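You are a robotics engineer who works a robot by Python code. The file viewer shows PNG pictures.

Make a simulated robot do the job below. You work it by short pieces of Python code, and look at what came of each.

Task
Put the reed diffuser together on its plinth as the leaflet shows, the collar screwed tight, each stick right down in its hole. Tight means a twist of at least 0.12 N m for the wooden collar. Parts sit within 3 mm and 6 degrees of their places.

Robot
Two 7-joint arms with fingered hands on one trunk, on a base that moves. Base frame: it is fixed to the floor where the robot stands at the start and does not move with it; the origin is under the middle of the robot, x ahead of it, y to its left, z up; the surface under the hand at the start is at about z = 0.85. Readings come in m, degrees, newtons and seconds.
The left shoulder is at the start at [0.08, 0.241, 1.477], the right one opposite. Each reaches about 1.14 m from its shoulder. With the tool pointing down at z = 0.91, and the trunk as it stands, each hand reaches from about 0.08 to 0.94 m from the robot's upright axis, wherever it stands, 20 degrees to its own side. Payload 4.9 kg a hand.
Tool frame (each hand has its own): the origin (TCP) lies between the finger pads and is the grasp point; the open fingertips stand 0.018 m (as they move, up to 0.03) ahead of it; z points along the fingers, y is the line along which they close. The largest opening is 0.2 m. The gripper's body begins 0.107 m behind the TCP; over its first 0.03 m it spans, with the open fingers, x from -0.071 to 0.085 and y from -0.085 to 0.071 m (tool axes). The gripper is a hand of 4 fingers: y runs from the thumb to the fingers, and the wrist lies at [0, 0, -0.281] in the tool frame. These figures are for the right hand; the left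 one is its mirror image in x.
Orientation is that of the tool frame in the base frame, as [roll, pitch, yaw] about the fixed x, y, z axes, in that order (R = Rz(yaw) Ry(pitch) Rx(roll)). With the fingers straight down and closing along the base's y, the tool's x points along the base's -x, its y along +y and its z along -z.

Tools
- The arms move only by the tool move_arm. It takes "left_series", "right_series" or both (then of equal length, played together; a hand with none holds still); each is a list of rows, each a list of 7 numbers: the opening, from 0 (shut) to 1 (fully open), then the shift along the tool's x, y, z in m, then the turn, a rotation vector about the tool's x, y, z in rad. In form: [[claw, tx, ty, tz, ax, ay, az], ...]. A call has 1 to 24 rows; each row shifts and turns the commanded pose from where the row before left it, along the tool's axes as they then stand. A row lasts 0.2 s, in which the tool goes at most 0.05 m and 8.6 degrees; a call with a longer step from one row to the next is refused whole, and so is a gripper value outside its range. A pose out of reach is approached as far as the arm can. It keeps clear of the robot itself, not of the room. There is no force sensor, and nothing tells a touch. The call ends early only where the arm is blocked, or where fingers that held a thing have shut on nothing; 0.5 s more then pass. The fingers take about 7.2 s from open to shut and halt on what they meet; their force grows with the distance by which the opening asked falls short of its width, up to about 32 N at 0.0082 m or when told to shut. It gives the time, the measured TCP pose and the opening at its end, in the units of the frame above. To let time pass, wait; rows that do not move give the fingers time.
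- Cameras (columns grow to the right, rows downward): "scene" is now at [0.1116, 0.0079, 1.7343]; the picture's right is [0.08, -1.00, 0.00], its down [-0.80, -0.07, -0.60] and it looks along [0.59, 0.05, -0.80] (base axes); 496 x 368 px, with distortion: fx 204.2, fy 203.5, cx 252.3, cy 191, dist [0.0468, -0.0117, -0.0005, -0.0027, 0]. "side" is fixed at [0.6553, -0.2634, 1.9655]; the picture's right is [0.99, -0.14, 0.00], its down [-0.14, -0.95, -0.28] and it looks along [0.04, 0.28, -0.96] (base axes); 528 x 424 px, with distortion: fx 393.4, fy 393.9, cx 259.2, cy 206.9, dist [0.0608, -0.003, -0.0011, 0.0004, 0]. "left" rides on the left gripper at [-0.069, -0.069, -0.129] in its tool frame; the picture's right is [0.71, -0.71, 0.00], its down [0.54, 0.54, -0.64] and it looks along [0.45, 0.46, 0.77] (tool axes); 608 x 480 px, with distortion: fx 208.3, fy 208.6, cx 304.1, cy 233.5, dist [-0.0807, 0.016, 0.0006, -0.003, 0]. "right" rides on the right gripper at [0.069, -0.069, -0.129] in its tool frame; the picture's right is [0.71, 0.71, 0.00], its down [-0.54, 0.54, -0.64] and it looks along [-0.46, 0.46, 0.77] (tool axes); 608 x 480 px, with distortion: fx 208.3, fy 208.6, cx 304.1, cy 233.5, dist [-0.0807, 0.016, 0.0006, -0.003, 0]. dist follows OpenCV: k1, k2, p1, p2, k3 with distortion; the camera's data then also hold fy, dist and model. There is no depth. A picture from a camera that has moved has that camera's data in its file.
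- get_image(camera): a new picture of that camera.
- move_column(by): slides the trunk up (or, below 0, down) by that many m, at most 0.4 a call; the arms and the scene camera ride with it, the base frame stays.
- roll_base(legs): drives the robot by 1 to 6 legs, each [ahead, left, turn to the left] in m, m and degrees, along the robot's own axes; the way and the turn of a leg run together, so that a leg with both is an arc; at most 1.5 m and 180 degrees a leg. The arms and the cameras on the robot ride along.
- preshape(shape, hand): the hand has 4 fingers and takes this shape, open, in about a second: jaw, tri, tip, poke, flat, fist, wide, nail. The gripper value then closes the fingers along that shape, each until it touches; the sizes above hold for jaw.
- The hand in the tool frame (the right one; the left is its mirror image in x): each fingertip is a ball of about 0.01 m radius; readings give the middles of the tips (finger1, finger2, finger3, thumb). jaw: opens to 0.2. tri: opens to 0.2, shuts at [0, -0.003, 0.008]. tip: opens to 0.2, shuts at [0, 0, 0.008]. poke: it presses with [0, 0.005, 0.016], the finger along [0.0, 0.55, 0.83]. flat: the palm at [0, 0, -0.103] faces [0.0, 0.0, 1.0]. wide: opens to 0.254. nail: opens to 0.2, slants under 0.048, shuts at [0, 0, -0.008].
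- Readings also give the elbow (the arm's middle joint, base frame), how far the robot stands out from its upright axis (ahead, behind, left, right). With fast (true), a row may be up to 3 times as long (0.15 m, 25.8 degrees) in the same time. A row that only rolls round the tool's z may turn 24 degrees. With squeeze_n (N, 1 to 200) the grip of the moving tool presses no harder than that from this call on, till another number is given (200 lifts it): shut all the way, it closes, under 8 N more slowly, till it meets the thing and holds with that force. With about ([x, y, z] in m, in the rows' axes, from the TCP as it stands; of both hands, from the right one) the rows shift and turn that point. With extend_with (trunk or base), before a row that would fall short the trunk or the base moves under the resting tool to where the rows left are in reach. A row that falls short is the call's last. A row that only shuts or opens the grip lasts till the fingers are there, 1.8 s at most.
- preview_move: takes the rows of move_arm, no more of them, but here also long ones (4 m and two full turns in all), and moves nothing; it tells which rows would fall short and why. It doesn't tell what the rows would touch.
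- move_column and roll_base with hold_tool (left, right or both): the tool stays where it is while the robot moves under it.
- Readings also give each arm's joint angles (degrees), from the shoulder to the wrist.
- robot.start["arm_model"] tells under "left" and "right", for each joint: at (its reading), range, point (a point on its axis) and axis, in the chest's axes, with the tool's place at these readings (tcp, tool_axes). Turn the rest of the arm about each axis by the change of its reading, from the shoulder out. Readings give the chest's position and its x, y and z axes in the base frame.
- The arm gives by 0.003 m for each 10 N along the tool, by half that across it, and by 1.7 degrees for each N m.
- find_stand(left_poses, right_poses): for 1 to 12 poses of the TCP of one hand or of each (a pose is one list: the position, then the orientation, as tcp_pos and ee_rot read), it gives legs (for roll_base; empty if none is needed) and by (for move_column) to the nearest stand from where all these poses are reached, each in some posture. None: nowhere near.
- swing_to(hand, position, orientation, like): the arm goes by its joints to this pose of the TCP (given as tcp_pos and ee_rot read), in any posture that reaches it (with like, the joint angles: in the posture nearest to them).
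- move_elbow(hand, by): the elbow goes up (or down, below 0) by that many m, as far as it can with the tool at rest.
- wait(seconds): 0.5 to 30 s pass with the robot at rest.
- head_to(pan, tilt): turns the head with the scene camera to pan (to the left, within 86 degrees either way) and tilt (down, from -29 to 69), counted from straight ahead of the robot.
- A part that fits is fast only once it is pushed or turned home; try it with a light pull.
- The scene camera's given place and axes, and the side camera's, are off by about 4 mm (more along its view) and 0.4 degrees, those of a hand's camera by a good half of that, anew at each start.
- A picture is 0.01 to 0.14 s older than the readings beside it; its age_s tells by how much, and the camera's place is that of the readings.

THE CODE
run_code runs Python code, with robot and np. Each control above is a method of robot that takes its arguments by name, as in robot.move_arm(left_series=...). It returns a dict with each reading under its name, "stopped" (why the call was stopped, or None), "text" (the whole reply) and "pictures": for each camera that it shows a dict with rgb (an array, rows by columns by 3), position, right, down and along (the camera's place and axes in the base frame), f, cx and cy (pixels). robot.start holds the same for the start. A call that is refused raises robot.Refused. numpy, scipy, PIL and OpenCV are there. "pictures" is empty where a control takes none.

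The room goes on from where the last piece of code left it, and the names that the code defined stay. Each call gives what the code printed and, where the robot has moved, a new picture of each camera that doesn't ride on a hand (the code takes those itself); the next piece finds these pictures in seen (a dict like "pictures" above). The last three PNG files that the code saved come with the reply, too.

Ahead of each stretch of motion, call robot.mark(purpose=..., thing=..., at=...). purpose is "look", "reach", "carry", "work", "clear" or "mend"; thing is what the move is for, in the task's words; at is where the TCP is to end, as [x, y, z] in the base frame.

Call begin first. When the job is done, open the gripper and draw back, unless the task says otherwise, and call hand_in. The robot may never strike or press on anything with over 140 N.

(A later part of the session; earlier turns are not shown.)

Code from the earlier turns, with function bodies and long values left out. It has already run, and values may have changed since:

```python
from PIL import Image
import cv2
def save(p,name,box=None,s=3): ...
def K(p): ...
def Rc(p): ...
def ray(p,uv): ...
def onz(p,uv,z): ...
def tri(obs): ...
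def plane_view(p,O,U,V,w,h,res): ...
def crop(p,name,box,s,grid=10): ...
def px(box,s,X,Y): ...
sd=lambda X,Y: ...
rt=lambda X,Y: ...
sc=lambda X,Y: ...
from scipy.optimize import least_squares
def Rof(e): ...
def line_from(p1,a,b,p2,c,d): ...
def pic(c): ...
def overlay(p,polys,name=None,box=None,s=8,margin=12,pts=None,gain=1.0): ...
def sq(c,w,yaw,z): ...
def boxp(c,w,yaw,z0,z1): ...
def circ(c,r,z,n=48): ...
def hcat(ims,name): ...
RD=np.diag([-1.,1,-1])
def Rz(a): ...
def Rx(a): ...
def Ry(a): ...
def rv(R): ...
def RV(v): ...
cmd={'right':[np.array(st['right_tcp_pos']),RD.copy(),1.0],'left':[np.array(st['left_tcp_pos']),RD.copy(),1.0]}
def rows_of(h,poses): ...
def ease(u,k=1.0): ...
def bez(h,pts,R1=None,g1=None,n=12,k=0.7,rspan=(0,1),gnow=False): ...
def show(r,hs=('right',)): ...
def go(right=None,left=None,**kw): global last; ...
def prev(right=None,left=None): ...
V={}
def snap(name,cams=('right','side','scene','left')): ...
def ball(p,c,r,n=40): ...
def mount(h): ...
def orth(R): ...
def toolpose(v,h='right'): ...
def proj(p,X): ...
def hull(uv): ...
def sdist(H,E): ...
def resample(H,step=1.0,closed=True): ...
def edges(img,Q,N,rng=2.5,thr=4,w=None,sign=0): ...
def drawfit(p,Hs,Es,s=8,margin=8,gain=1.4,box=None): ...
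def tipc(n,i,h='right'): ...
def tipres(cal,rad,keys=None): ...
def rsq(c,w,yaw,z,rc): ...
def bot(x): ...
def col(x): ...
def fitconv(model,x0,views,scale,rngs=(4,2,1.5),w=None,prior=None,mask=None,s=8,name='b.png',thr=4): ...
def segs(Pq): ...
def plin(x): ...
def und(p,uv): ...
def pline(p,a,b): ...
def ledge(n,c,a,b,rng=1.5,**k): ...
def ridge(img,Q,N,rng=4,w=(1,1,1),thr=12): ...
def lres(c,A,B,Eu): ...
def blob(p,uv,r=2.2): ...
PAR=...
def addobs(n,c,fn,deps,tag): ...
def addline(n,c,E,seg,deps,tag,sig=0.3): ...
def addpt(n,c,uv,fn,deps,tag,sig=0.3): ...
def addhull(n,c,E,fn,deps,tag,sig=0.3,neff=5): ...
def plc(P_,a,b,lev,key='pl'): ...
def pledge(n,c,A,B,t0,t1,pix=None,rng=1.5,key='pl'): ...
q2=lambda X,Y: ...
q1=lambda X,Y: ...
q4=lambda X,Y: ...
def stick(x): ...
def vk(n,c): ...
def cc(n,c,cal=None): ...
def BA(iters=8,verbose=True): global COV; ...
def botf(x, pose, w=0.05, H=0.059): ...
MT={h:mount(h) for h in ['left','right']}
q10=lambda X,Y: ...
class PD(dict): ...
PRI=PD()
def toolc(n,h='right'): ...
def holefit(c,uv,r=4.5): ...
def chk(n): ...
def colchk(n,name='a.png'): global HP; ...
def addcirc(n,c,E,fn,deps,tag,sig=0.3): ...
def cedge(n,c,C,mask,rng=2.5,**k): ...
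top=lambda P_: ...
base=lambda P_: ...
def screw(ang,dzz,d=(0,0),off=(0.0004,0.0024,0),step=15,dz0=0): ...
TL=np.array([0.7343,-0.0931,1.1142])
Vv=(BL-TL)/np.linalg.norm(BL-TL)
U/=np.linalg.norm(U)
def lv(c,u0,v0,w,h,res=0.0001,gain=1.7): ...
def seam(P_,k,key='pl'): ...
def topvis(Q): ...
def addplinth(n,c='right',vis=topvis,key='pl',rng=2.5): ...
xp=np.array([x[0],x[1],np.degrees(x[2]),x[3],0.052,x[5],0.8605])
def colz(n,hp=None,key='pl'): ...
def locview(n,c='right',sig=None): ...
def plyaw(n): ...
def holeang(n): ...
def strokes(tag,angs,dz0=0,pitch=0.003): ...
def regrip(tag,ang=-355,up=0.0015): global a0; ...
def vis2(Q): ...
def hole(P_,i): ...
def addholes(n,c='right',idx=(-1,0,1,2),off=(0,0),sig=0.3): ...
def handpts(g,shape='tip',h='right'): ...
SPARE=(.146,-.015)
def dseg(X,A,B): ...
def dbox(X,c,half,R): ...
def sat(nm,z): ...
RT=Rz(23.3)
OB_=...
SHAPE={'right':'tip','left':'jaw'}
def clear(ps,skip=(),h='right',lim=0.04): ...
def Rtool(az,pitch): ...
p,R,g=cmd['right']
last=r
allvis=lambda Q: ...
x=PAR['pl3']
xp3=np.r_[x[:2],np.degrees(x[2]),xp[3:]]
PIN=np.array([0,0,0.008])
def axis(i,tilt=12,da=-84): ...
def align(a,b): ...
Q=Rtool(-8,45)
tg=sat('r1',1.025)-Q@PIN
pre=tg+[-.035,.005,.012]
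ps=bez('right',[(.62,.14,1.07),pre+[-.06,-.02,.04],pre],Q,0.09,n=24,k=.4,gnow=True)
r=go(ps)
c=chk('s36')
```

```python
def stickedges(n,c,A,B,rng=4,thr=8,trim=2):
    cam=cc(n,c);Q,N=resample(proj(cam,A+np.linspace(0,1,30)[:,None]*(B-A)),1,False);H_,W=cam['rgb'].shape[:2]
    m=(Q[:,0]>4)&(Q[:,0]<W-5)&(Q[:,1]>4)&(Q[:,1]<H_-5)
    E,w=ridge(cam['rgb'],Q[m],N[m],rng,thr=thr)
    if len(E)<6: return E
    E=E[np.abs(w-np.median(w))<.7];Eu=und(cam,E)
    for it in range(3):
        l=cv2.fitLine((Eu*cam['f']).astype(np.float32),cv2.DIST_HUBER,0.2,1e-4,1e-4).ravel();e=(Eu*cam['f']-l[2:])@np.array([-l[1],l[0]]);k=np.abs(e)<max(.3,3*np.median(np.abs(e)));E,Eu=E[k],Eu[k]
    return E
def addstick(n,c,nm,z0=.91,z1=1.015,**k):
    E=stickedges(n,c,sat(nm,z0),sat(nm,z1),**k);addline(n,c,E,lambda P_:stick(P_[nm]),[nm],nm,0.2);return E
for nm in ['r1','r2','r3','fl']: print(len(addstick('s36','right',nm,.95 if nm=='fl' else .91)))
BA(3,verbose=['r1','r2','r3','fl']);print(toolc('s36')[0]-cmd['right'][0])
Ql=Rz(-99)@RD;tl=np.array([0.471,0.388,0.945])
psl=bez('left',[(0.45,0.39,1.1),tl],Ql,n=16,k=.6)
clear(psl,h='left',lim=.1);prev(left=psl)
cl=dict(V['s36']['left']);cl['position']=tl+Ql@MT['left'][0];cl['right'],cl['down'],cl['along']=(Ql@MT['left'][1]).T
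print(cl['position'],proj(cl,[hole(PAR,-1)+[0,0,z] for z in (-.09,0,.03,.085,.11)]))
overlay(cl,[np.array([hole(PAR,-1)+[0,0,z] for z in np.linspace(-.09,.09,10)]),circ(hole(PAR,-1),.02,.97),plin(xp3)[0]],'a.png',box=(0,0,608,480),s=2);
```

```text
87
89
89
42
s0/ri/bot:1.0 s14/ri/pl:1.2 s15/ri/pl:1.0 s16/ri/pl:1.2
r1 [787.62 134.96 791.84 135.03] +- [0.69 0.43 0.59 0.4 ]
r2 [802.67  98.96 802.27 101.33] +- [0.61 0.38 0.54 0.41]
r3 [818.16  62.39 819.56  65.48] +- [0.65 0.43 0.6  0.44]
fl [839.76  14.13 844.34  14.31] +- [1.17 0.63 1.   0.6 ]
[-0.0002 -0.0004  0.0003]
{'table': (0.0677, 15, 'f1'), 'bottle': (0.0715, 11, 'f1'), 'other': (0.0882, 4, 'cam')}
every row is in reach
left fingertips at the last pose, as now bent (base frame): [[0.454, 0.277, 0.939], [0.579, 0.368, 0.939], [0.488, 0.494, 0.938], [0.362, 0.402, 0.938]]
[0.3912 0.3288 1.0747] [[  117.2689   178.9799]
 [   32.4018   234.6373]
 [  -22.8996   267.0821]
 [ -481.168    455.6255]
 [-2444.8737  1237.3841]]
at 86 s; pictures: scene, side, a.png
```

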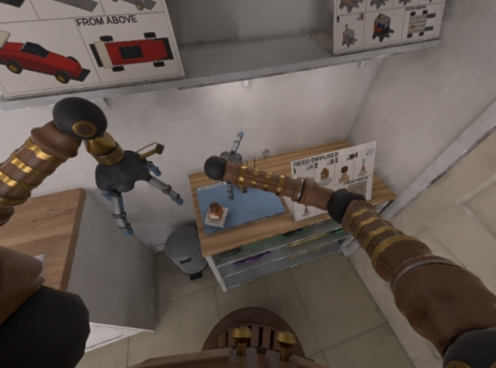

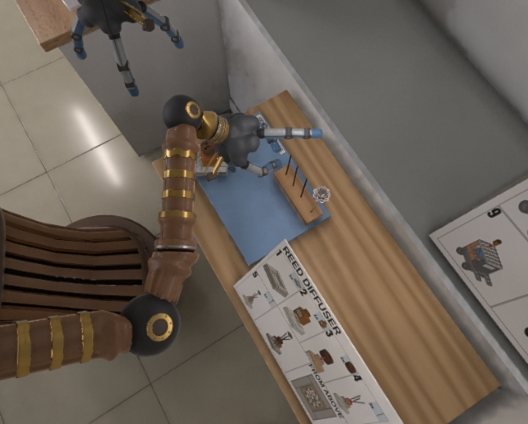

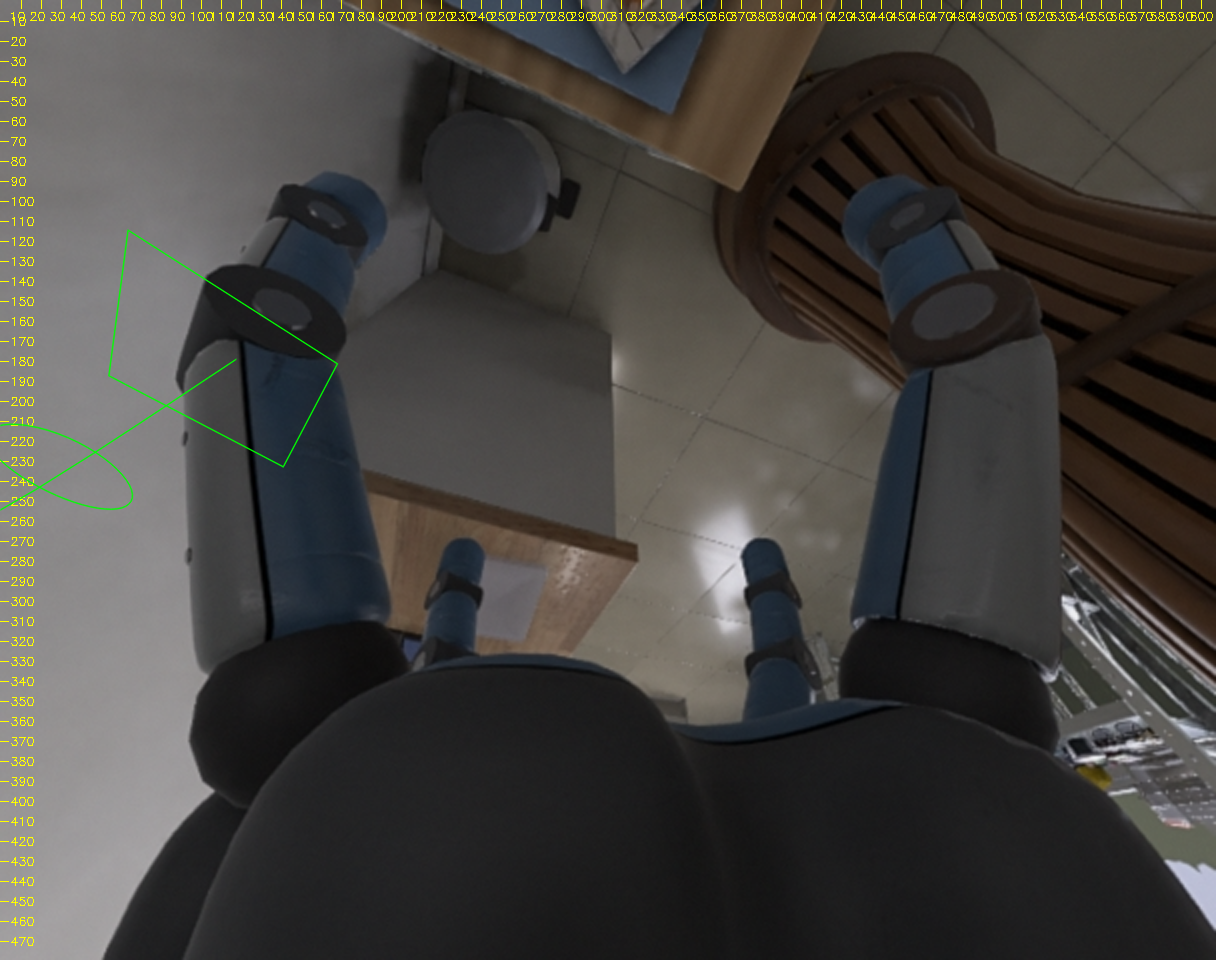

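```python
sweep=[];
for i,azs in [(1,(30,50)),(2,(40,55)),(0,(65,85)),(-1,(10,40,70))]:
    ax_=axis(i) if i>=0 else np.array([0,0,1.])
    for az in azs:
        Q=align(np.array([0,0,1.]),ax_)@Rtool(az,45)
        for h_ in (.07,.12,.18,.22):
            Pp,rr,_=handpts(.1);sweep.append(np.c_[hole(PAR,i)+ax_*h_-Q@PIN+Pp@Q.T,rr][::3])
Q=Rtool(-8,45);sweep.append(np.c_[sat('r1',1.025)+Pp@Q.T,rr][::3]);sweep=np.vstack(sweep)
def leval(x,g,verbose=False):
    Pl,rl,tg_=HL[g];Ql=RV(x[3:])@RD;X=x[:3]+Pl@Ql.T;cp=x[:3]+Ql@MT['left'][0];Rcam=Ql@MT['left'][1]
    T=np.array([hole(PAR,-1)+[0,0,z] for z in (-.02,0,.04,.08,.115)]);Y=(T-cp)@Rcam;u=Y[:,:2]/np.maximum(Y[:,2:],.01)
    pen=np.maximum(np.abs(u[:,0])-1.4,0).sum()+np.maximum(np.abs(u[:,1])-1.05,0).sum()
    k=np.array([t!='cam' for t in tg_]);occ=min((dseg(X[k],cp,t)-rl[k]).min() for t in T)
    cl_=min((OB_[k_](X)-rl).min() for k_ in ('table','bottle'));cr=(np.linalg.norm(X[::2,None]-sweep[None,:,:3],axis=2)-sweep[:,3]-rl[::2,None]).min()
    d=cp-T[1];az=np.degrees(np.arctan2(d[1],d[0]))%360;el=np.degrees(np.arcsin(d[2]/np.linalg.norm(d)));w=x[:3]-.281*Ql[:,2];reach=np.linalg.norm(w-[.08,.24,1.477])
    if verbose: print(g,x[:3],np.degrees(x[3:]),'z',Ql[:,2],'depth %.3f az %.0f el %.0f occ %.3f clear %.3f %.3f reach %.2f'%(Y[1,2],az,el,occ,cl_,cr,reach),np.round(u[[1,-1]],2).tolist())
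    return Y[1,2]+pen+20*max(0,.005-occ)+10*max(0,.04-cl_)+10*max(0,.04-cr)+(abs(az-155)/25)**2*.02+((el-30)/12)**2*.02+.03*np.linalg.norm(x[3:])+3*max(0,.45-reach)
from scipy.optimize import minimize
HL={g:handpts(g,'jaw','left') for g in (1.0,0.2)};rng_=np.random.default_rng(0);sol={}
for g in HL:
    rs=[]
    for t in range(7):
        R0=RV(Rz(60)@np.array([0,0,0.])+rng_.normal(0,.35,3)*[1,1,0])@Rz([-99,-130,-170,-40,0,60,150][t])
        s=minimize(leval,np.r_[np.array([.45,.36,1.0])+rng_.normal(0,.02,3),rv(R0)],args=(g,),method='Nelder-Mead',options=dict(maxfev=700,initial_simplex=None,adaptive=True));rs.append((s.fun,s.x))
    rs.sort(key=lambda a:a[0]);sol[g]=rs
    for f_,x_ in rs[:3]: print(round(f_,3),end=' ');leval(x_,g,True)
```

```text
0.298 1.0 [0.4066 0.3465 0.9928] [-48.3319  11.6036  60.5209] z [ 0.2352 -0.6957 -0.6788] depth 0.193 az 114 el 22 occ 0.023 clear 0.103 0.040 reach 0.50 [[0.53, -0.99], [1.39, -1.05]]
0.459 1.0 [0.4692 0.3703 1.0264] [ -7.9512  16.3405 152.9983] z [ 0.051  -0.2226 -0.9736] depth 0.336 az 119 el 28 occ 0.005 clear 0.085 0.040 reach 0.46 [[0.17, 0.16], [0.21, 0.54]]
0.483 1.0 [0.3966 0.3362 1.0454] [   0.4319  -69.5959 -172.2589] z [-0.0335 -0.6931 -0.7201] depth 0.351 az 133 el 18 occ 0.005 clear 0.102 0.040 reach 0.49 [[0.36, 0.05], [0.22, 0.36]]
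0.223 0.2 [0.5194 0.3566 0.9714] [ -0.0723 -50.6187 -65.382 ] z [ 0.6066 -0.4233 -0.6729] depth 0.177 az 151 el 26 occ 0.036 clear 0.073 0.040 reach 0.48 [[-0.38, -0.77], [-1.4, -0.91]]
0.388 0.2 [0.4668 0.4985 1.1179] [   3.782    27.0256 -136.3588] z [-0.0805  0.3523 -0.9324] depth 0.275 az 131 el 42 occ 0.005 clear 0.239 0.073 reach 0.45 [[-1.09, 0.28], [-1.4, 0.74]]
0.439 0.2 [0.3601 0.5196 1.0309] [ -0.4719   7.9475 106.3994] z [-0.0657 -0.0999 -0.9928] depth 0.317 az 112 el 22 occ 0.005 clear 0.279 0.196 reach 0.46 [[1.06, 0.18], [1.4, 0.59]]
at 86 s; pictures: none, as the robot has not moved
```

```python
xl=sol[0.2][0][1].copy();xl[:3]+=[-.003,.005,0];leval(xl,0.2,True)
Ql=RV(xl[3:])@RD;tl=xl[:3]
psl=bez('left',[(0.45,0.42,1.10),tl+[-.04,.04,.04],tl],Ql,0.2,n=22,k=.6,gnow=True)
clear([(q,Q_,max(.2,1-(i-1)*.2/7.2)) for i,(q,Q_,g) in enumerate(psl)],h='left',lim=.1)
t_=robot.preview_move(left_series=rows_of('left',psl))['text'];print(t_)
assert t_.startswith('every row')
robot.mark(purpose='look',thing='holes in the wooden collar',at=list(map(float,tl)))
r=go(left=psl);v=snap('s37');show(r)
save(v['left'],'a.png',None,2)
c=cc('s37','left')
overlay(c,[circ(hole(PAR,i),.0035,.97) for i in (-1,0,1,2)]+[plin(xp3)[0]],'b.png',s=8,margin=25,gain=1.4);
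```

```text
0.2 [0.5164 0.3616 0.9714] [ -0.0723 -50.6187 -65.382 ] z [ 0.6066 -0.4233 -0.6729] depth 0.178 az 150 el 26 occ 0.037 clear 0.079 0.045 reach 0.48 [[-0.4, -0.79], [-1.41, -0.94]]
{'table': (0.0916, 21, 'th'), 'bottle': (0.0648, 21, 'f1')}
every row is in reach
left fingertips at the last pose, as now bent (base frame): [[0.535, 0.27, 1.035], [0.607, 0.406, 1.014], [0.507, 0.442, 0.9], [0.435, 0.306, 0.921]]
t 91.2 stopped None chest [0.0038, 0.0031, 1.476]
left pos [0.5166, 0.3567, 0.9723] rot [147.6, 37.6, 99.0] gap 0.0403 | err mm [ 0.2 -4.9  0.9] deg [-0.13 -0.29 -0.02]
  tips [[-0.0296, 0.0004, 0.0072], [0.0004, 0.0292, 0.0075], [0.029, 0.0003, 0.0082], [0.0005, -0.0304, 0.0074]] 
  q [-59.0, -52.6, 58.7, 125.1, 63.4, -46.3, 26.7] elbow [-0.0681, 0.5496, 1.1883]
t 91.2 stopped None chest [0.0038, 0.0031, 1.476]
right pos [0.7504, 0.1399, 1.042] rot [-179.6, 44.9, 172.5] gap 0.0185 | err mm [-0.3 -0.9 -0.7] deg [-0.27  0.14  0.22]
  tips [[0.1463, 0.0001, -0.0134], [0.0006, 0.0195, 0.0083], [-0.1466, 0.0001, -0.0135], [-0.0002, -0.0194, 0.0081]] 
  q [5.7, 54.8, -83.0, 90.6, 9.5, -93.3, -5.4] elbow [0.4501, -0.2351, 1.226]
at 91 s; pictures: scene, side, a.png, b.png
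```

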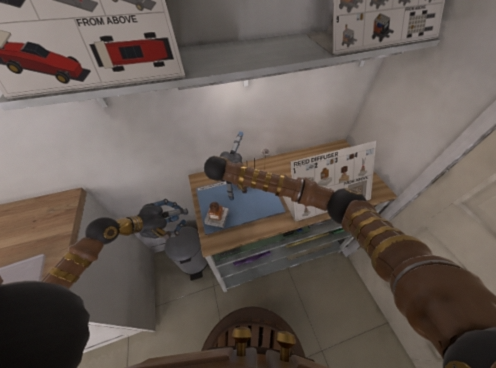

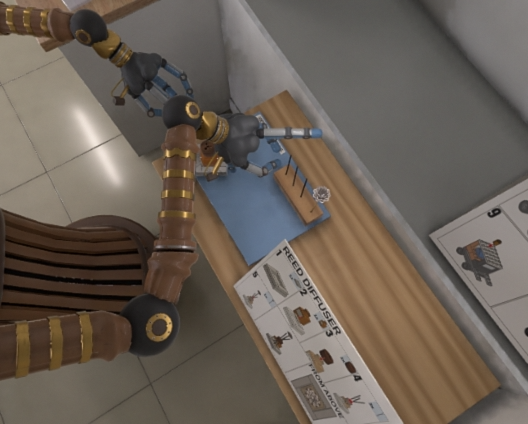

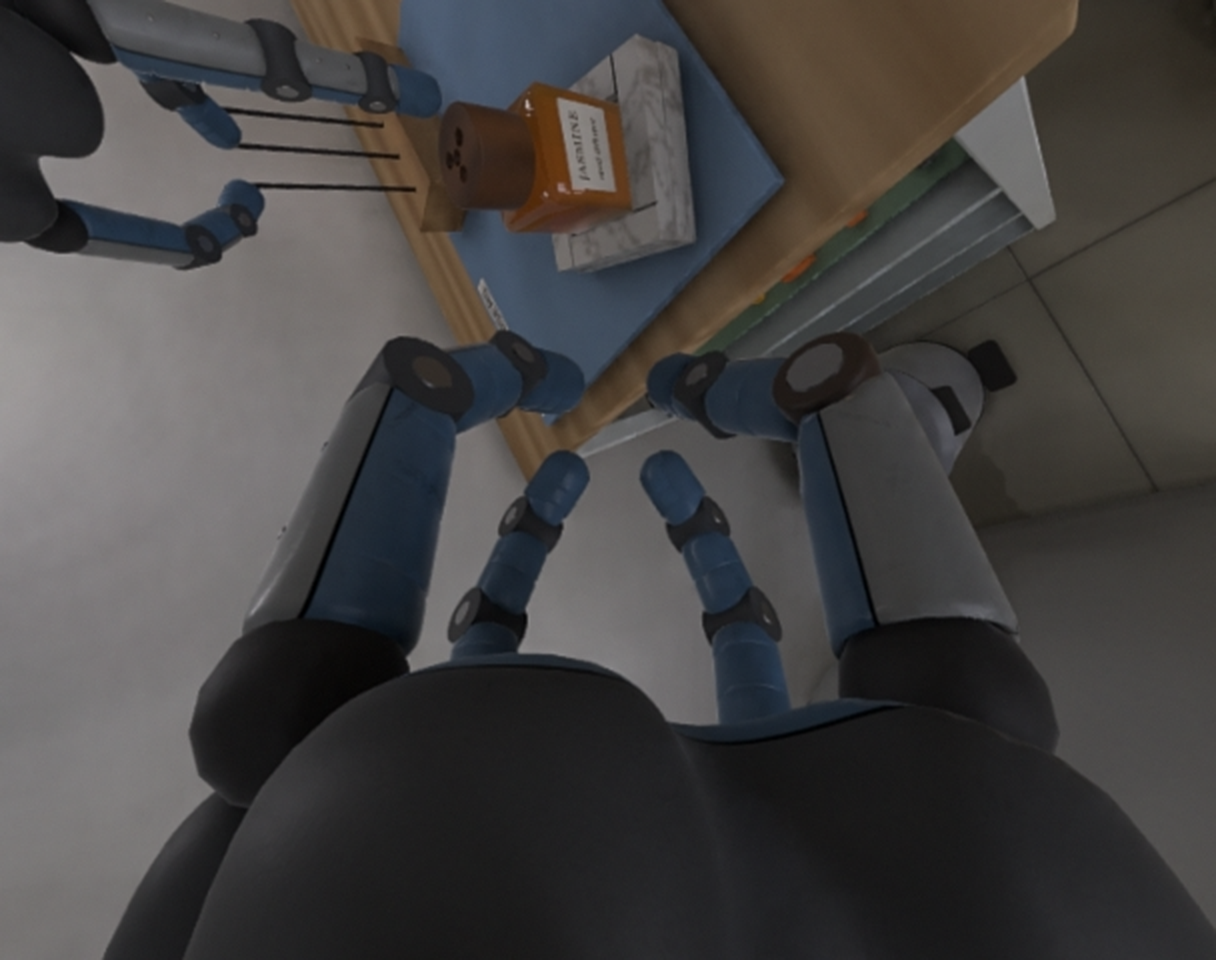

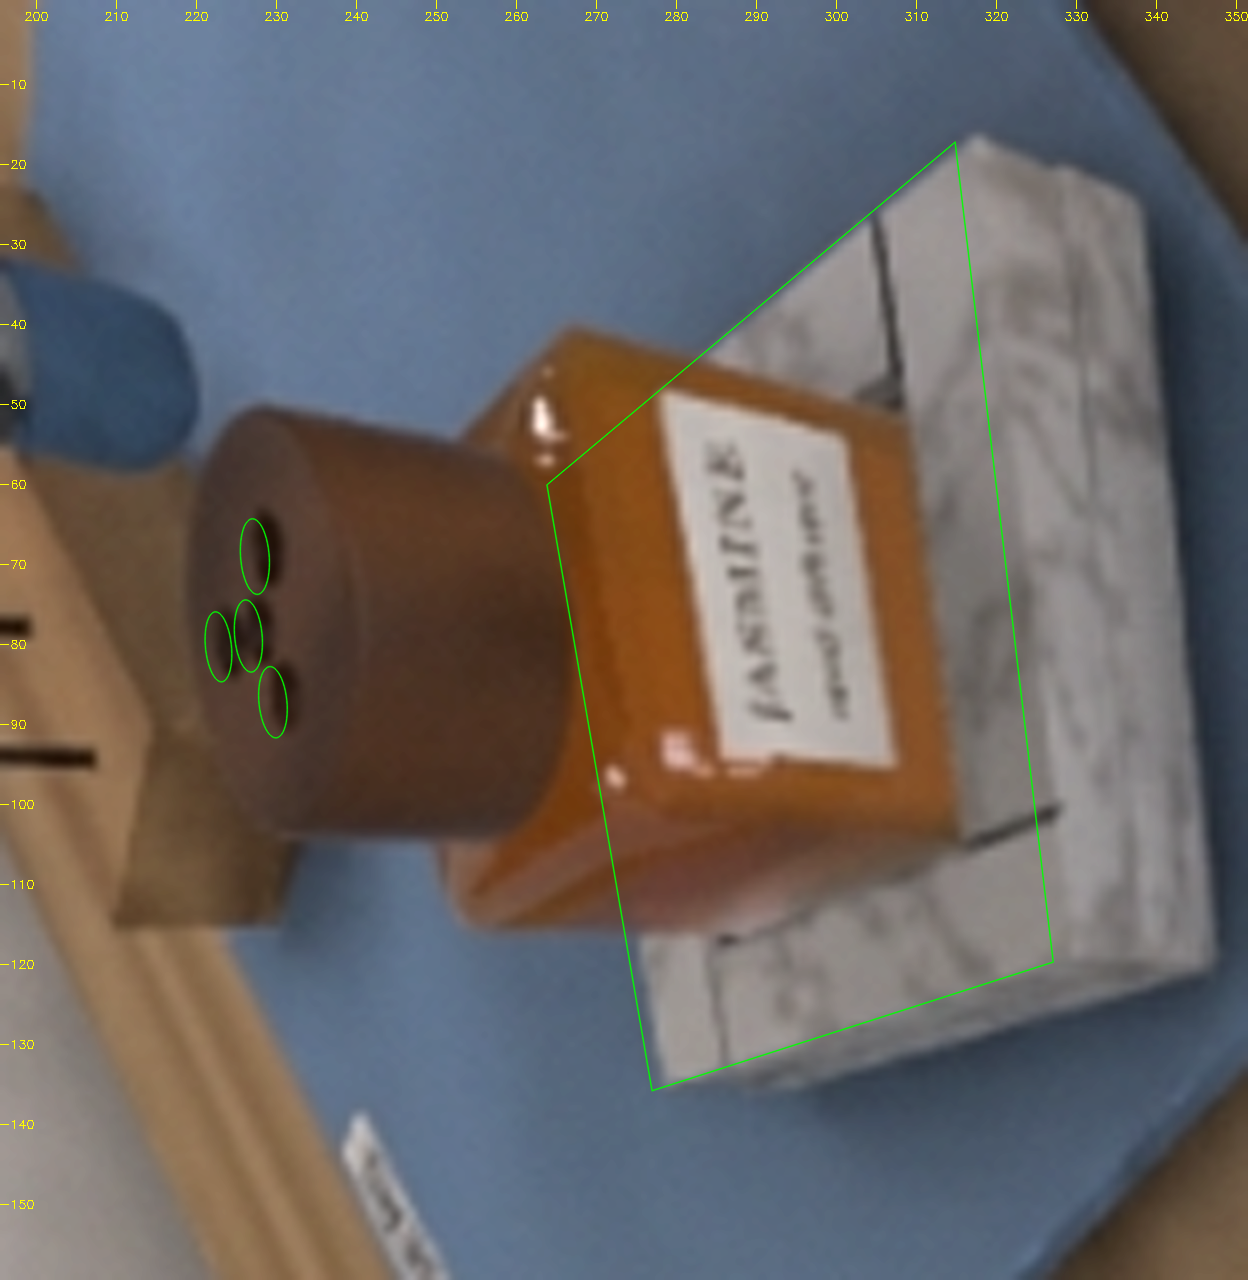

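```python
addholes('s37','left',off=(1.2,-.8));addplinth('s37','left',vis=allvis,key='pl3',rng=2.5)
for nm in ['r1','r2','r3']: print(len(addstick('s37','left',nm,.915,1.01,rng=4.5)))
BA(3,verbose=False)
HH_=addholes('s37','left');E_=addplinth('s37','left',vis=allvis,key='pl3',rng=1.3);BA(3,verbose=['cal_left','cal_right','pl','pl3','hl','r1','r2','r3'])
x=PAR['pl3'];xp3=np.r_[x[:2],np.degrees(x[2]),PAR['pl'][3],.052,PAR['pl'][5],.8605]
p,R,g=cmd['right'];e=toolc('s36')[0]-p;print(e)
tg=sat('r1',1.025)-R@PIN-e
robot.mark(purpose='reach',thing='reed stick',at=list(map(float,tg)))
ps=bez('right',[tg+[-.015,.002,.002],tg],n=5);clear(ps)
r=go(ps);chk('s38')
def pinchview(n,nm,name='a.png',z1=1.037):
    ims=[]
    for c_,s_ in (('right',7),('left',12),('side',14)):
        c=cc(n,c_);p_,R_=toolc(n);rr=.01+.1*V[n]['cmd']['right'][2]
        ims.append(overlay(c,[ball(c,p_+R_@np.array([0,s*rr,.008]),.0104) for s in (1,-1)]+[np.array([sat(nm,z) for z in np.linspace(1.0,z1,5)])],s=s_,margin=10,gain=1.4))
    hcat(ims,name)
for nm in ['r1','r2','r3']: addstick('s38','right',nm,.91,1.0)
addstick('s38','right','fl',.95,1.03);locview('s38');p_,R_=toolc('s38');print('reed in tool',R_.T@(sat('r1',1.025)-p_),'base',sat('r1',1.025)-p_-R_@PIN)
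pinchview('s38','r1')
```

```text
63
63
63
s0/ri/bot:1.0 s14/ri/pl:1.2 s15/ri/pl:1.0 s16/ri/pl:1.2
cal_right [-1.65 -0.25  2.22  1.03  3.11 -0.62] +- [0.31 0.45 0.56 1.4  1.11 1.3 ]
pl [576.62 220.7  -12.84  89.88  53.7  891.96 852.84 877.98] +- [   0.22    0.23    2.18    0.21 3064.56    0.72    2.18  780.06]
r1 [787.62 135.01 791.78 135.09] +- [0.55 0.38 0.52 0.37]
r2 [802.53  99.03 802.21 101.39] +- [0.56 0.36 0.49 0.38]
r3 [818.24  62.48 819.77  65.64] +- [0.6  0.41 0.54 0.42]
pl3 [ 578.02  222.79 -130.19] +- [0.57 0.51 3.67]
hl [ 578.02  222.8   970.26 5942.59    8.11] +- [0.58 0.52 0.69 9.26 0.08]
cal_left [-1.67 -0.04  1.29  1.4  -1.54  0.47] +- [1.3  1.13 1.23 2.3  2.82 2.7 ]
[-0.0001 -0.0003  0.0003]
{'r1': (0.0061, 4, 'th'), 'r2': (0.008, 4, 'th')}
t 92.7 stopped None chest [0.0039, 0.0032, 1.476]
right pos [0.7841, 0.1363, 1.0308] rot [-179.5, 44.9, 172.5] gap 0.0185 | err mm [-1.7  0.1  0.4] deg [-0.34  0.15  0.15]
  tips [[0.1463, 0.0001, -0.0134], [0.0006, 0.0195, 0.0083], [-0.1466, 0.0001, -0.0135], [-0.0002, -0.0194, 0.0081]] 
  q [4.9, 55.4, -81.8, 85.0, 9.9, -88.7, -7.0] elbow [0.4542, -0.2319, 1.2277]
camtool [0.7836 0.1356 1.0323] err [-2.2 -0.6  1.9] [-0.27  0.01  0.03]
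reed in tool [-0.0019 -0.0004  0.0106] base [ 0.0031 -0.0009 -0.0005]
at 93 s; pictures: scene, side, a.png
```

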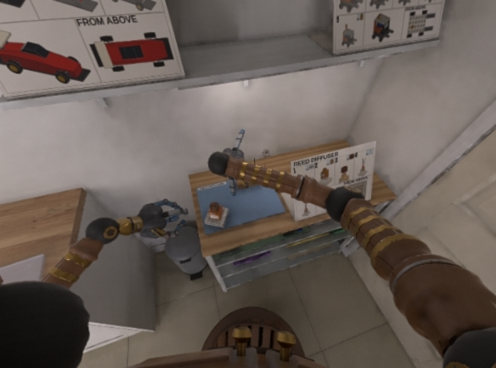

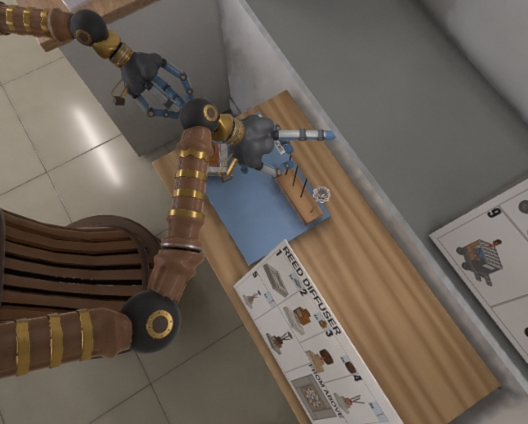

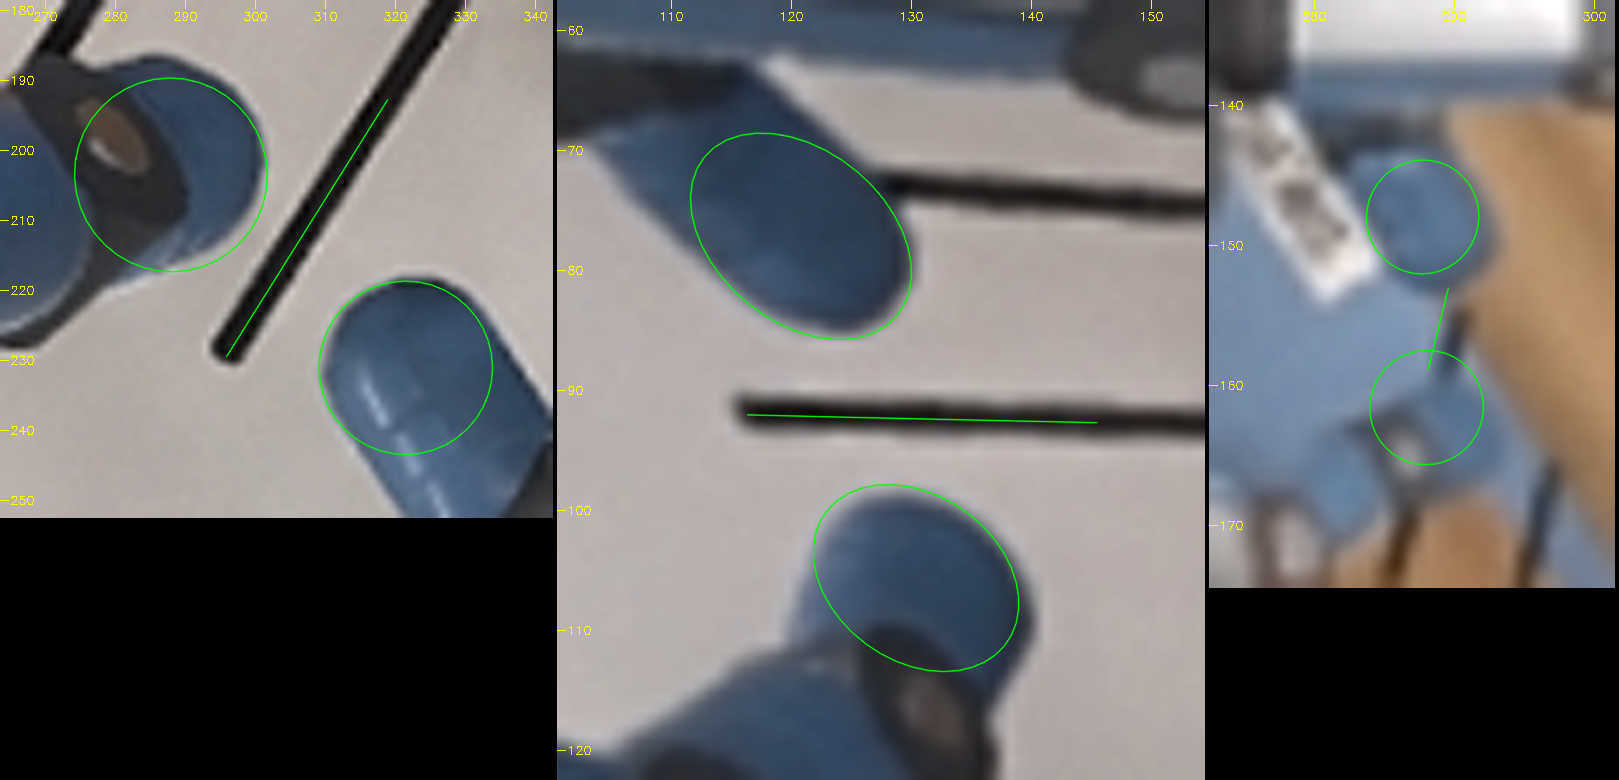

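```python
p,R,g=cmd['right'];q=p+[.0025,-.0007,0]
r=go([((p+q)/2,R,g),(q,R,g),(q,R,0.0)],squeeze_n=6);chk('s39')
pinchview('s39','r1')
c=cc('s39','right');overlay(c,[np.array([sat(nm,z) for z in np.linspace(.903,1.037,10)]) for nm in ['r1','r2','r3']],'b.png',box=(200,40,400,250),s=5,gain=1.3);
```

```text
t 94.8 stopped None chest [0.0039, 0.0032, 1.476]
right pos [0.7874, 0.1366, 1.0298] rot [-179.6, 45.0, 172.4] gap 0.0 | err mm [-0.9  1.1 -0.6] deg [-0.28  0.04  0.12]
  tips [[0.1347, 0.0006, -0.0041], [0.0004, 0.0081, 0.0078], [-0.1344, 0.0005, -0.0041], [-0.0005, -0.0068, 0.0079]] 
  q [4.9, 55.5, -81.7, 84.6, 10.0, -88.3, -7.1] elbow [0.4542, -0.2319, 1.2277]
camtool [0.7865 0.1368 1.0311] err [-1.9  1.3  0.7] [-0.26  0.08  0.25]
at 95 s; pictures: scene, side, a.png, b.png
```

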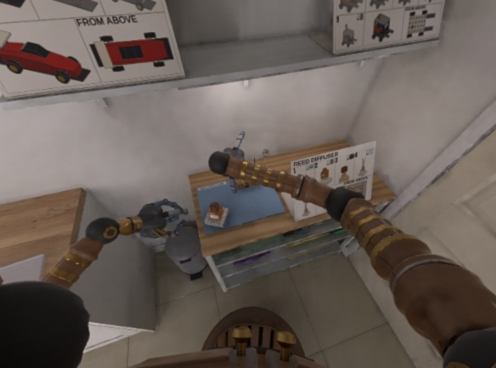

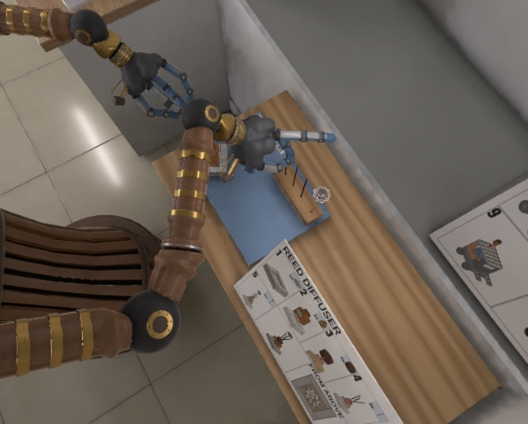

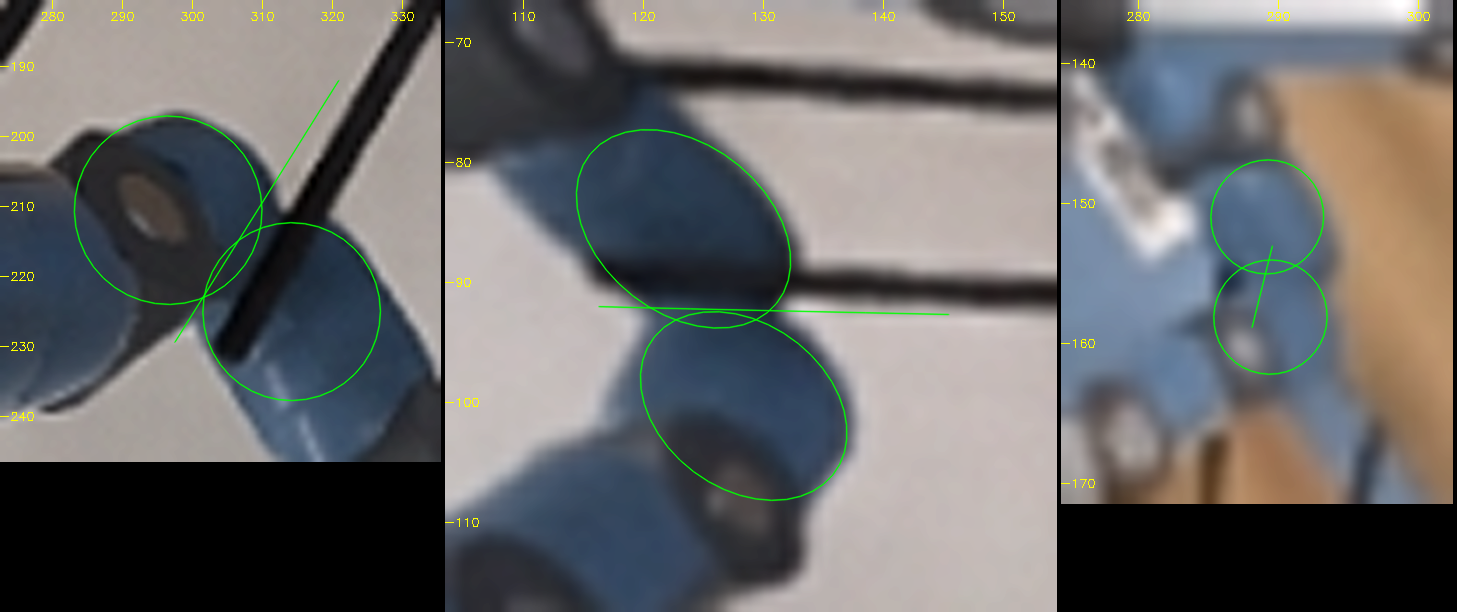

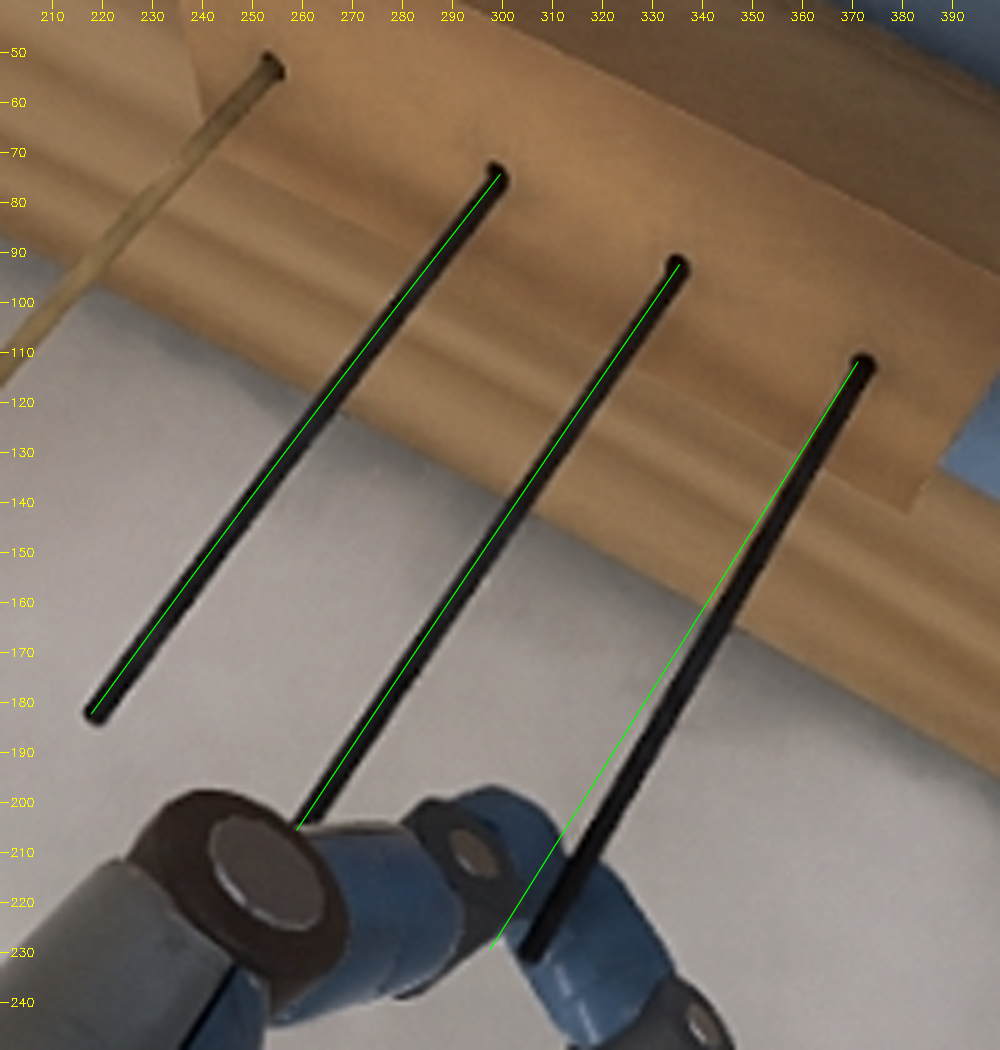

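```python
snap('s40')
for n in ['s39','s40']:
    for nm in ['r2','r3']: addstick(n,'right',nm,.91,1.0);addstick(n,'left',nm,.915,.98)
    addstick(n,'right','fl',.95,1.03);locview(n);addholes(n,'left');addplinth(n,'left',vis=allvis,key='pl3',rng=1.5);locview(n,'left')
    cr,cl=cc(n,'right'),cc(n,'left');A=sat('r1',.91);B=sat('r1',1.005)+[-.006,.001,0]
    Er=stickedges(n,'right',A,B,rng=6);El=stickedges(n,'left',A,B,rng=4)
    s=least_squares(lambda x:np.r_[lres(cr,*stick(x),und(cr,Er)),lres(cl,*stick(x),und(cl,El))],PAR['r1'],x_scale=1e-3);A,B=stick(s.x);p_,R_=toolc(n)
    X=A+(B-A)*(.124/.14);print(n,s.x,'tool',p_,'reed-pinch base',X-p_-R_@PIN,'in tool',R_.T@(X-p_),'orig',sat('r1',1.024)-p_-R_@PIN)
print(last['text'])
hcat([crop(V['s40']['right'],None,(270,185,340,255),10),crop(V['s40']['left'],None,(100,65,150,115),14)],'a.png')
```

```text
s39 [0.7863 0.1354 0.7811 0.1366] tool [0.7868 0.1361 1.0312] reed-pinch base [-0.0107  0.0012 -0.0016] in tool [ 0.0087 -0.0003  0.0015] orig [-0.0011 -0.0002 -0.0016]
s40 [0.7861 0.1353 0.7809 0.1365] tool [0.7868 0.1361 1.0312] reed-pinch base [-0.0109  0.0011 -0.0016] in tool [ 0.0089 -0.0004  0.0014] orig [-0.0011 -0.0002 -0.0016]
t: 94.8
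left_tcp_pos: [0.5167, 0.3568, 0.9722]
left_ee_rot: [147.7, 37.7, 98.9]
left_finger_gap: 0.0403
left_shape: jaw
left_fingertips: [[-0.0296, 0.0004, 0.0072], [0.0004, 0.0292, 0.0075], [0.029, 0.0003, 0.0082], [0.0005, -0.0304, 0.0074]]
left_joint angles: [-59.1, -52.6, 58.7, 125.1, 63.4, -46.3, 26.6]
left_elbow: [-0.0642, 0.5518, 1.1894]
right_tcp_pos: [0.7874, 0.1366, 1.0298]
right_ee_rot: [-179.6, 45.0, 172.4]
right_finger_gap: 0.0
right_shape: tip
right_fingertips: [[0.1347, 0.0006, -0.0041], [0.0004, 0.0081, 0.0078], [-0.1344, 0.0005, -0.0041], [-0.0005, -0.0068, 0.0079]]
right_joint angles: [4.9, 55.5, -81.7, 84.6, 10.0, -88.3, -7.1]
right_elbow: [0.4542, -0.2319, 1.2277]
right joints allow a turn about the tool's z of: [210.0, -210.0]
trunk travel left (down, up): [-0.494, 0.346]
robot x, y, heading: [-0.0004, 0.0018, -0.2]
stands out: [0.892, 0.3, 0.642, 0.322]
chest position: [0.0039, 0.0032, 1.476]
chest axes: [[1.0, 0.0, -0.0032], [0.0, 1.0, -0.0022], [0.0032, 0.0022, 1.0]]
head pan, tilt: [4.8, 53.1]
at 95 s; pictures: a.png
```

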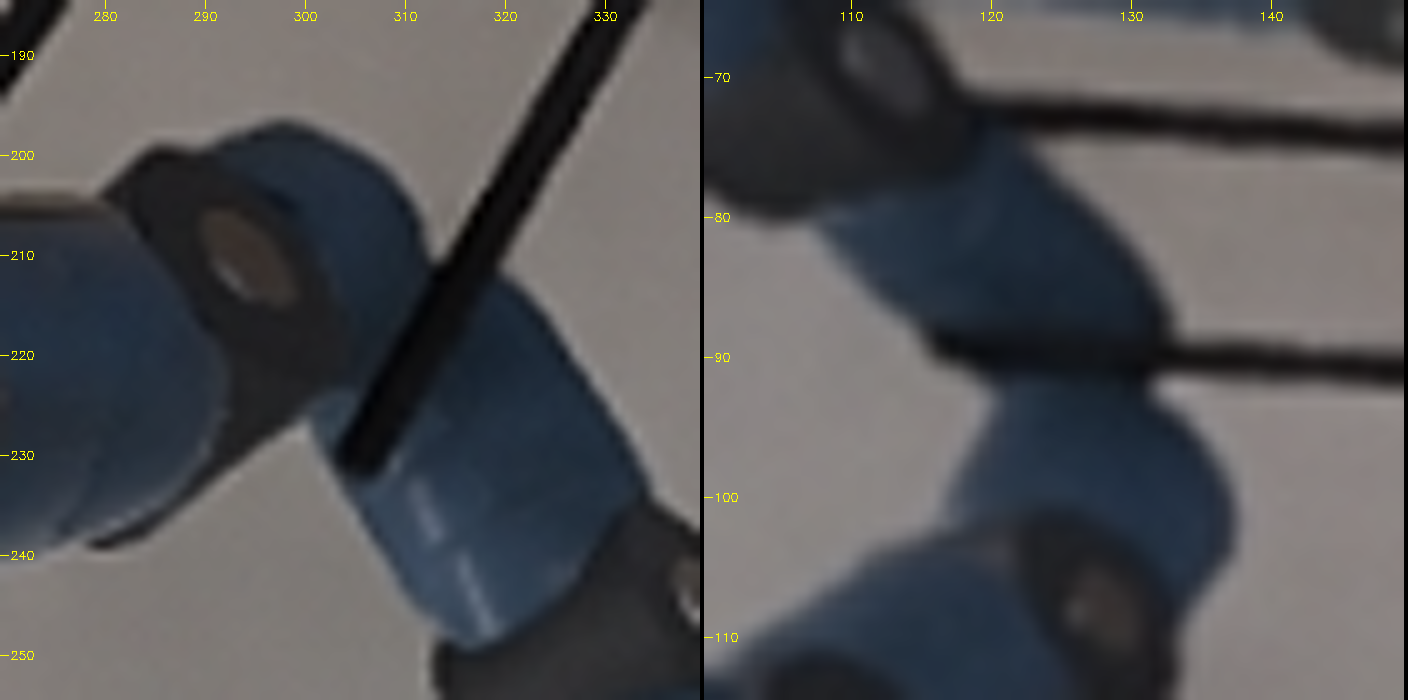

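```python
# calibrate the scene camera on the wrist ball and plinth
ims=[];PAR['wr']=np.array([0.041,0.281]);PRI['wr']=(np.array([0.041,0.281]),np.array([.005,.002]))
for n in ['s0','s1','s2','s8','s10','s35','s38']:
    c=cc(n,'scene');p_,R_=toolc(n);W=p_-.281*R_[:,2];Q,N=resample(hull(proj(c,ball(c,W,.041))));k=N@np.array([-.6,-.8])>.3
    if n=='s0': k=N@np.array([-.8,-.6])>.0
    E=edges(c['rgb'],Q[k],N[k],3);addhull(n,'scene',E,lambda P_,cam,p_=p_,R_=R_:ball(cam,p_-P_['wr'][1]*R_[:,2],P_['wr'][0]),['wr'],'wr')
    c=cc(n,'side');Q,N=resample(hull(proj(c,ball(c,W,.041))));k=N@np.array([0,-1.])>.3
    E2=edges(c['rgb'],Q[k],N[k],3.5);addhull(n,'side',E2,lambda P_,cam,p_=p_,R_=R_:ball(cam,p_-P_['wr'][1]*R_[:,2],P_['wr'][0]),['wr'],'wr')
for c_ in ['scene','side']:
    for nm in ['r1','r2','r3']: print(len(addstick('s0',c_,nm,.925,1.02,rng=3.2,thr=6)),end=' ')
    addplinth('s0',c_,vis=allvis,rng=2.2)
    c=cc('s0',c_);Q,N=resample(hull(proj(c,col(PAR['col0']))));addhull('s0',c_,edges(c['rgb'],Q,N,2.2),lambda P_,cam:col(P_['col0']),['col0'],'col')
BA(4,verbose=['cal_scene','cal_side','wr','r1','r2','r3','fl','hl'])
cS,cD=cc('s40','scene'),cc('s40','side')
Es=ledge('s40','scene',(182,88.8),(320,66.8),2,w=(-1,-1,-1));print(len(Es))
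Es=Es if len(Es)>50 else ledge('s40','scene',(320,66.8),(182,88.8),2,w=(-1,-1,-1))
rays=np.array([ray(cS,e) for e in Es]);nS=np.linalg.svd(rays)[2][-1];nS*=-np.sign(nS[2]);oS=cS['position'].copy();print(nS,[(n_,oS[2]-((RT@np.array([n_,-.2,0]))[:2]-oS[:2])@nS[:2]/nS[2]) for n_ in (.731,.78)])
print('edge',line_from(cS,(100,99),(170,88),cD,(700/3,0),(1584/3,1190/3)))
OB_['shelf']=lambda X:np.maximum((X-oS)@nS,.727-X@RT[:,0])
Image.fromarray(drawfit(cS,[],[Es],s=5,box=(90,40,400,130))).save('a.png')
for nm in ['r1','r2','r3']:
    for tilt,h_ in [(2,0),(4,.02),(7,.042),(10,.042)]:
        ax_=Rz(203)@np.array([np.sin(np.radians(tilt)),0,np.cos(np.radians(tilt))]);Q=align(np.array([0,0,1.]),ax_)@Rz(-21.7)@RD
        print(nm,tilt,end=' ');clear([(sat(nm,.903)+ax_*(.122+h_)-Q@PIN,Q,.08 if h_==0 else .02)],['r1','r2','r3'][:int(nm[1])],lim=.05)
```

```text
13 13 13 14 13 13 s0/ri/bot:1.0 s14/ri/pl:1.1 s16/ri/pl:1.2 s38/ri/r3:2.2 s38/ri/fl:1.3 s39/le/r3:10.5 s40/le/r3:5.1 s0/si/wr:3.3 s1/si/wr:3.5 s2/si/wr:1.6 s8/si/wr:1.5 s10/si/wr:2.0 s35/si/wr:2.4 s38/sc/wr:1.0 s38/si/wr:3.6 s0/sc/pl:3.3 s0/sc/col:1.0 s0/si/col:1.2
r1 [787.58 135.19 791.91 135.07] +- [0.51 0.33 0.45 0.32]
r2 [802.64  99.09 802.35 101.33] +- [0.47 0.3  0.42 0.32]
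r3 [818.67  62.58 819.36  65.6 ] +- [0.54 0.34 0.47 0.35]
fl [839.77  14.28 844.71  14.73] +- [1.15 0.55 0.96 0.49]
hl [ 578.06  222.9   970.53 5943.39    8.13] +- [0.57 0.5  0.61 8.01 0.07]
wr [ 40.22 282.25] +- [0.32 0.73]
cal_scene [-1.06  0.98 -0.39 -4.15 -3.67 -3.12] +- [2.22 2.4  1.63 3.15 2.66 2.77]
cal_side [ 2.5  -1.47 -5.1   2.84 -4.56 -1.25] +- [0.66 0.98 1.54 1.1  0.81 1.29]
140
[-0.4042 -0.1733 -0.8981] [(0.731, np.float64(1.427327435290945)), (0.78, np.float64(1.4033308516829666))]
edge [array([0.6858, 0.2473, 1.4377]), array([ 0.9514, -0.3834,  1.4564])]
r1 2 {'shelf': (0.0461, 0, 'body'), 'r2': (0.0166, 0, 'th'), 'r3': (0.0482, 0, 'th')}
r1 4 {'shelf': (0.0358, 0, 'body'), 'r2': (0.0222, 0, 'th')}
r1 7 {'shelf': (0.0292, 0, 'body'), 'r2': (0.0365, 0, 'th')}
r1 10 {'shelf': (0.0427, 0, 'body'), 'r2': (0.041, 0, 'th')}
r2 2 {'shelf': (0.0463, 0, 'body'), 'flhead': (0.0367, 0, 'f3'), 'r3': (0.0184, 0, 'th')}
r2 4 {'shelf': (0.036, 0, 'body'), 'flhead': (0.044, 0, 'f3'), 'r3': (0.0237, 0, 'th')}
r2 7 {'shelf': (0.0294, 0, 'body'), 'r3': (0.0379, 0, 'th')}
r2 10 {'shelf': (0.0429, 0, 'body'), 'flhead': (0.0464, 0, 'f3'), 'r3': (0.0426, 0, 'th')}
r3 2 {'shelf': (0.0462, 0, 'body'), 'flhead': (0.0106, 0, 'th'), 'fl': (0.0323, 0, 'th')}
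r3 4 {'shelf': (0.0358, 0, 'body'), 'flhead': (0.0153, 0, 'th'), 'fl': (0.0392, 0, 'th')}
r3 7 {'shelf': (0.0292, 0, 'body'), 'flhead': (0.0235, 0, 'th')}
r3 10 {'shelf': (0.0427, 0, 'body'), 'flhead': (0.0286, 0, 'th')}
at 95 s; pictures: a.png
```

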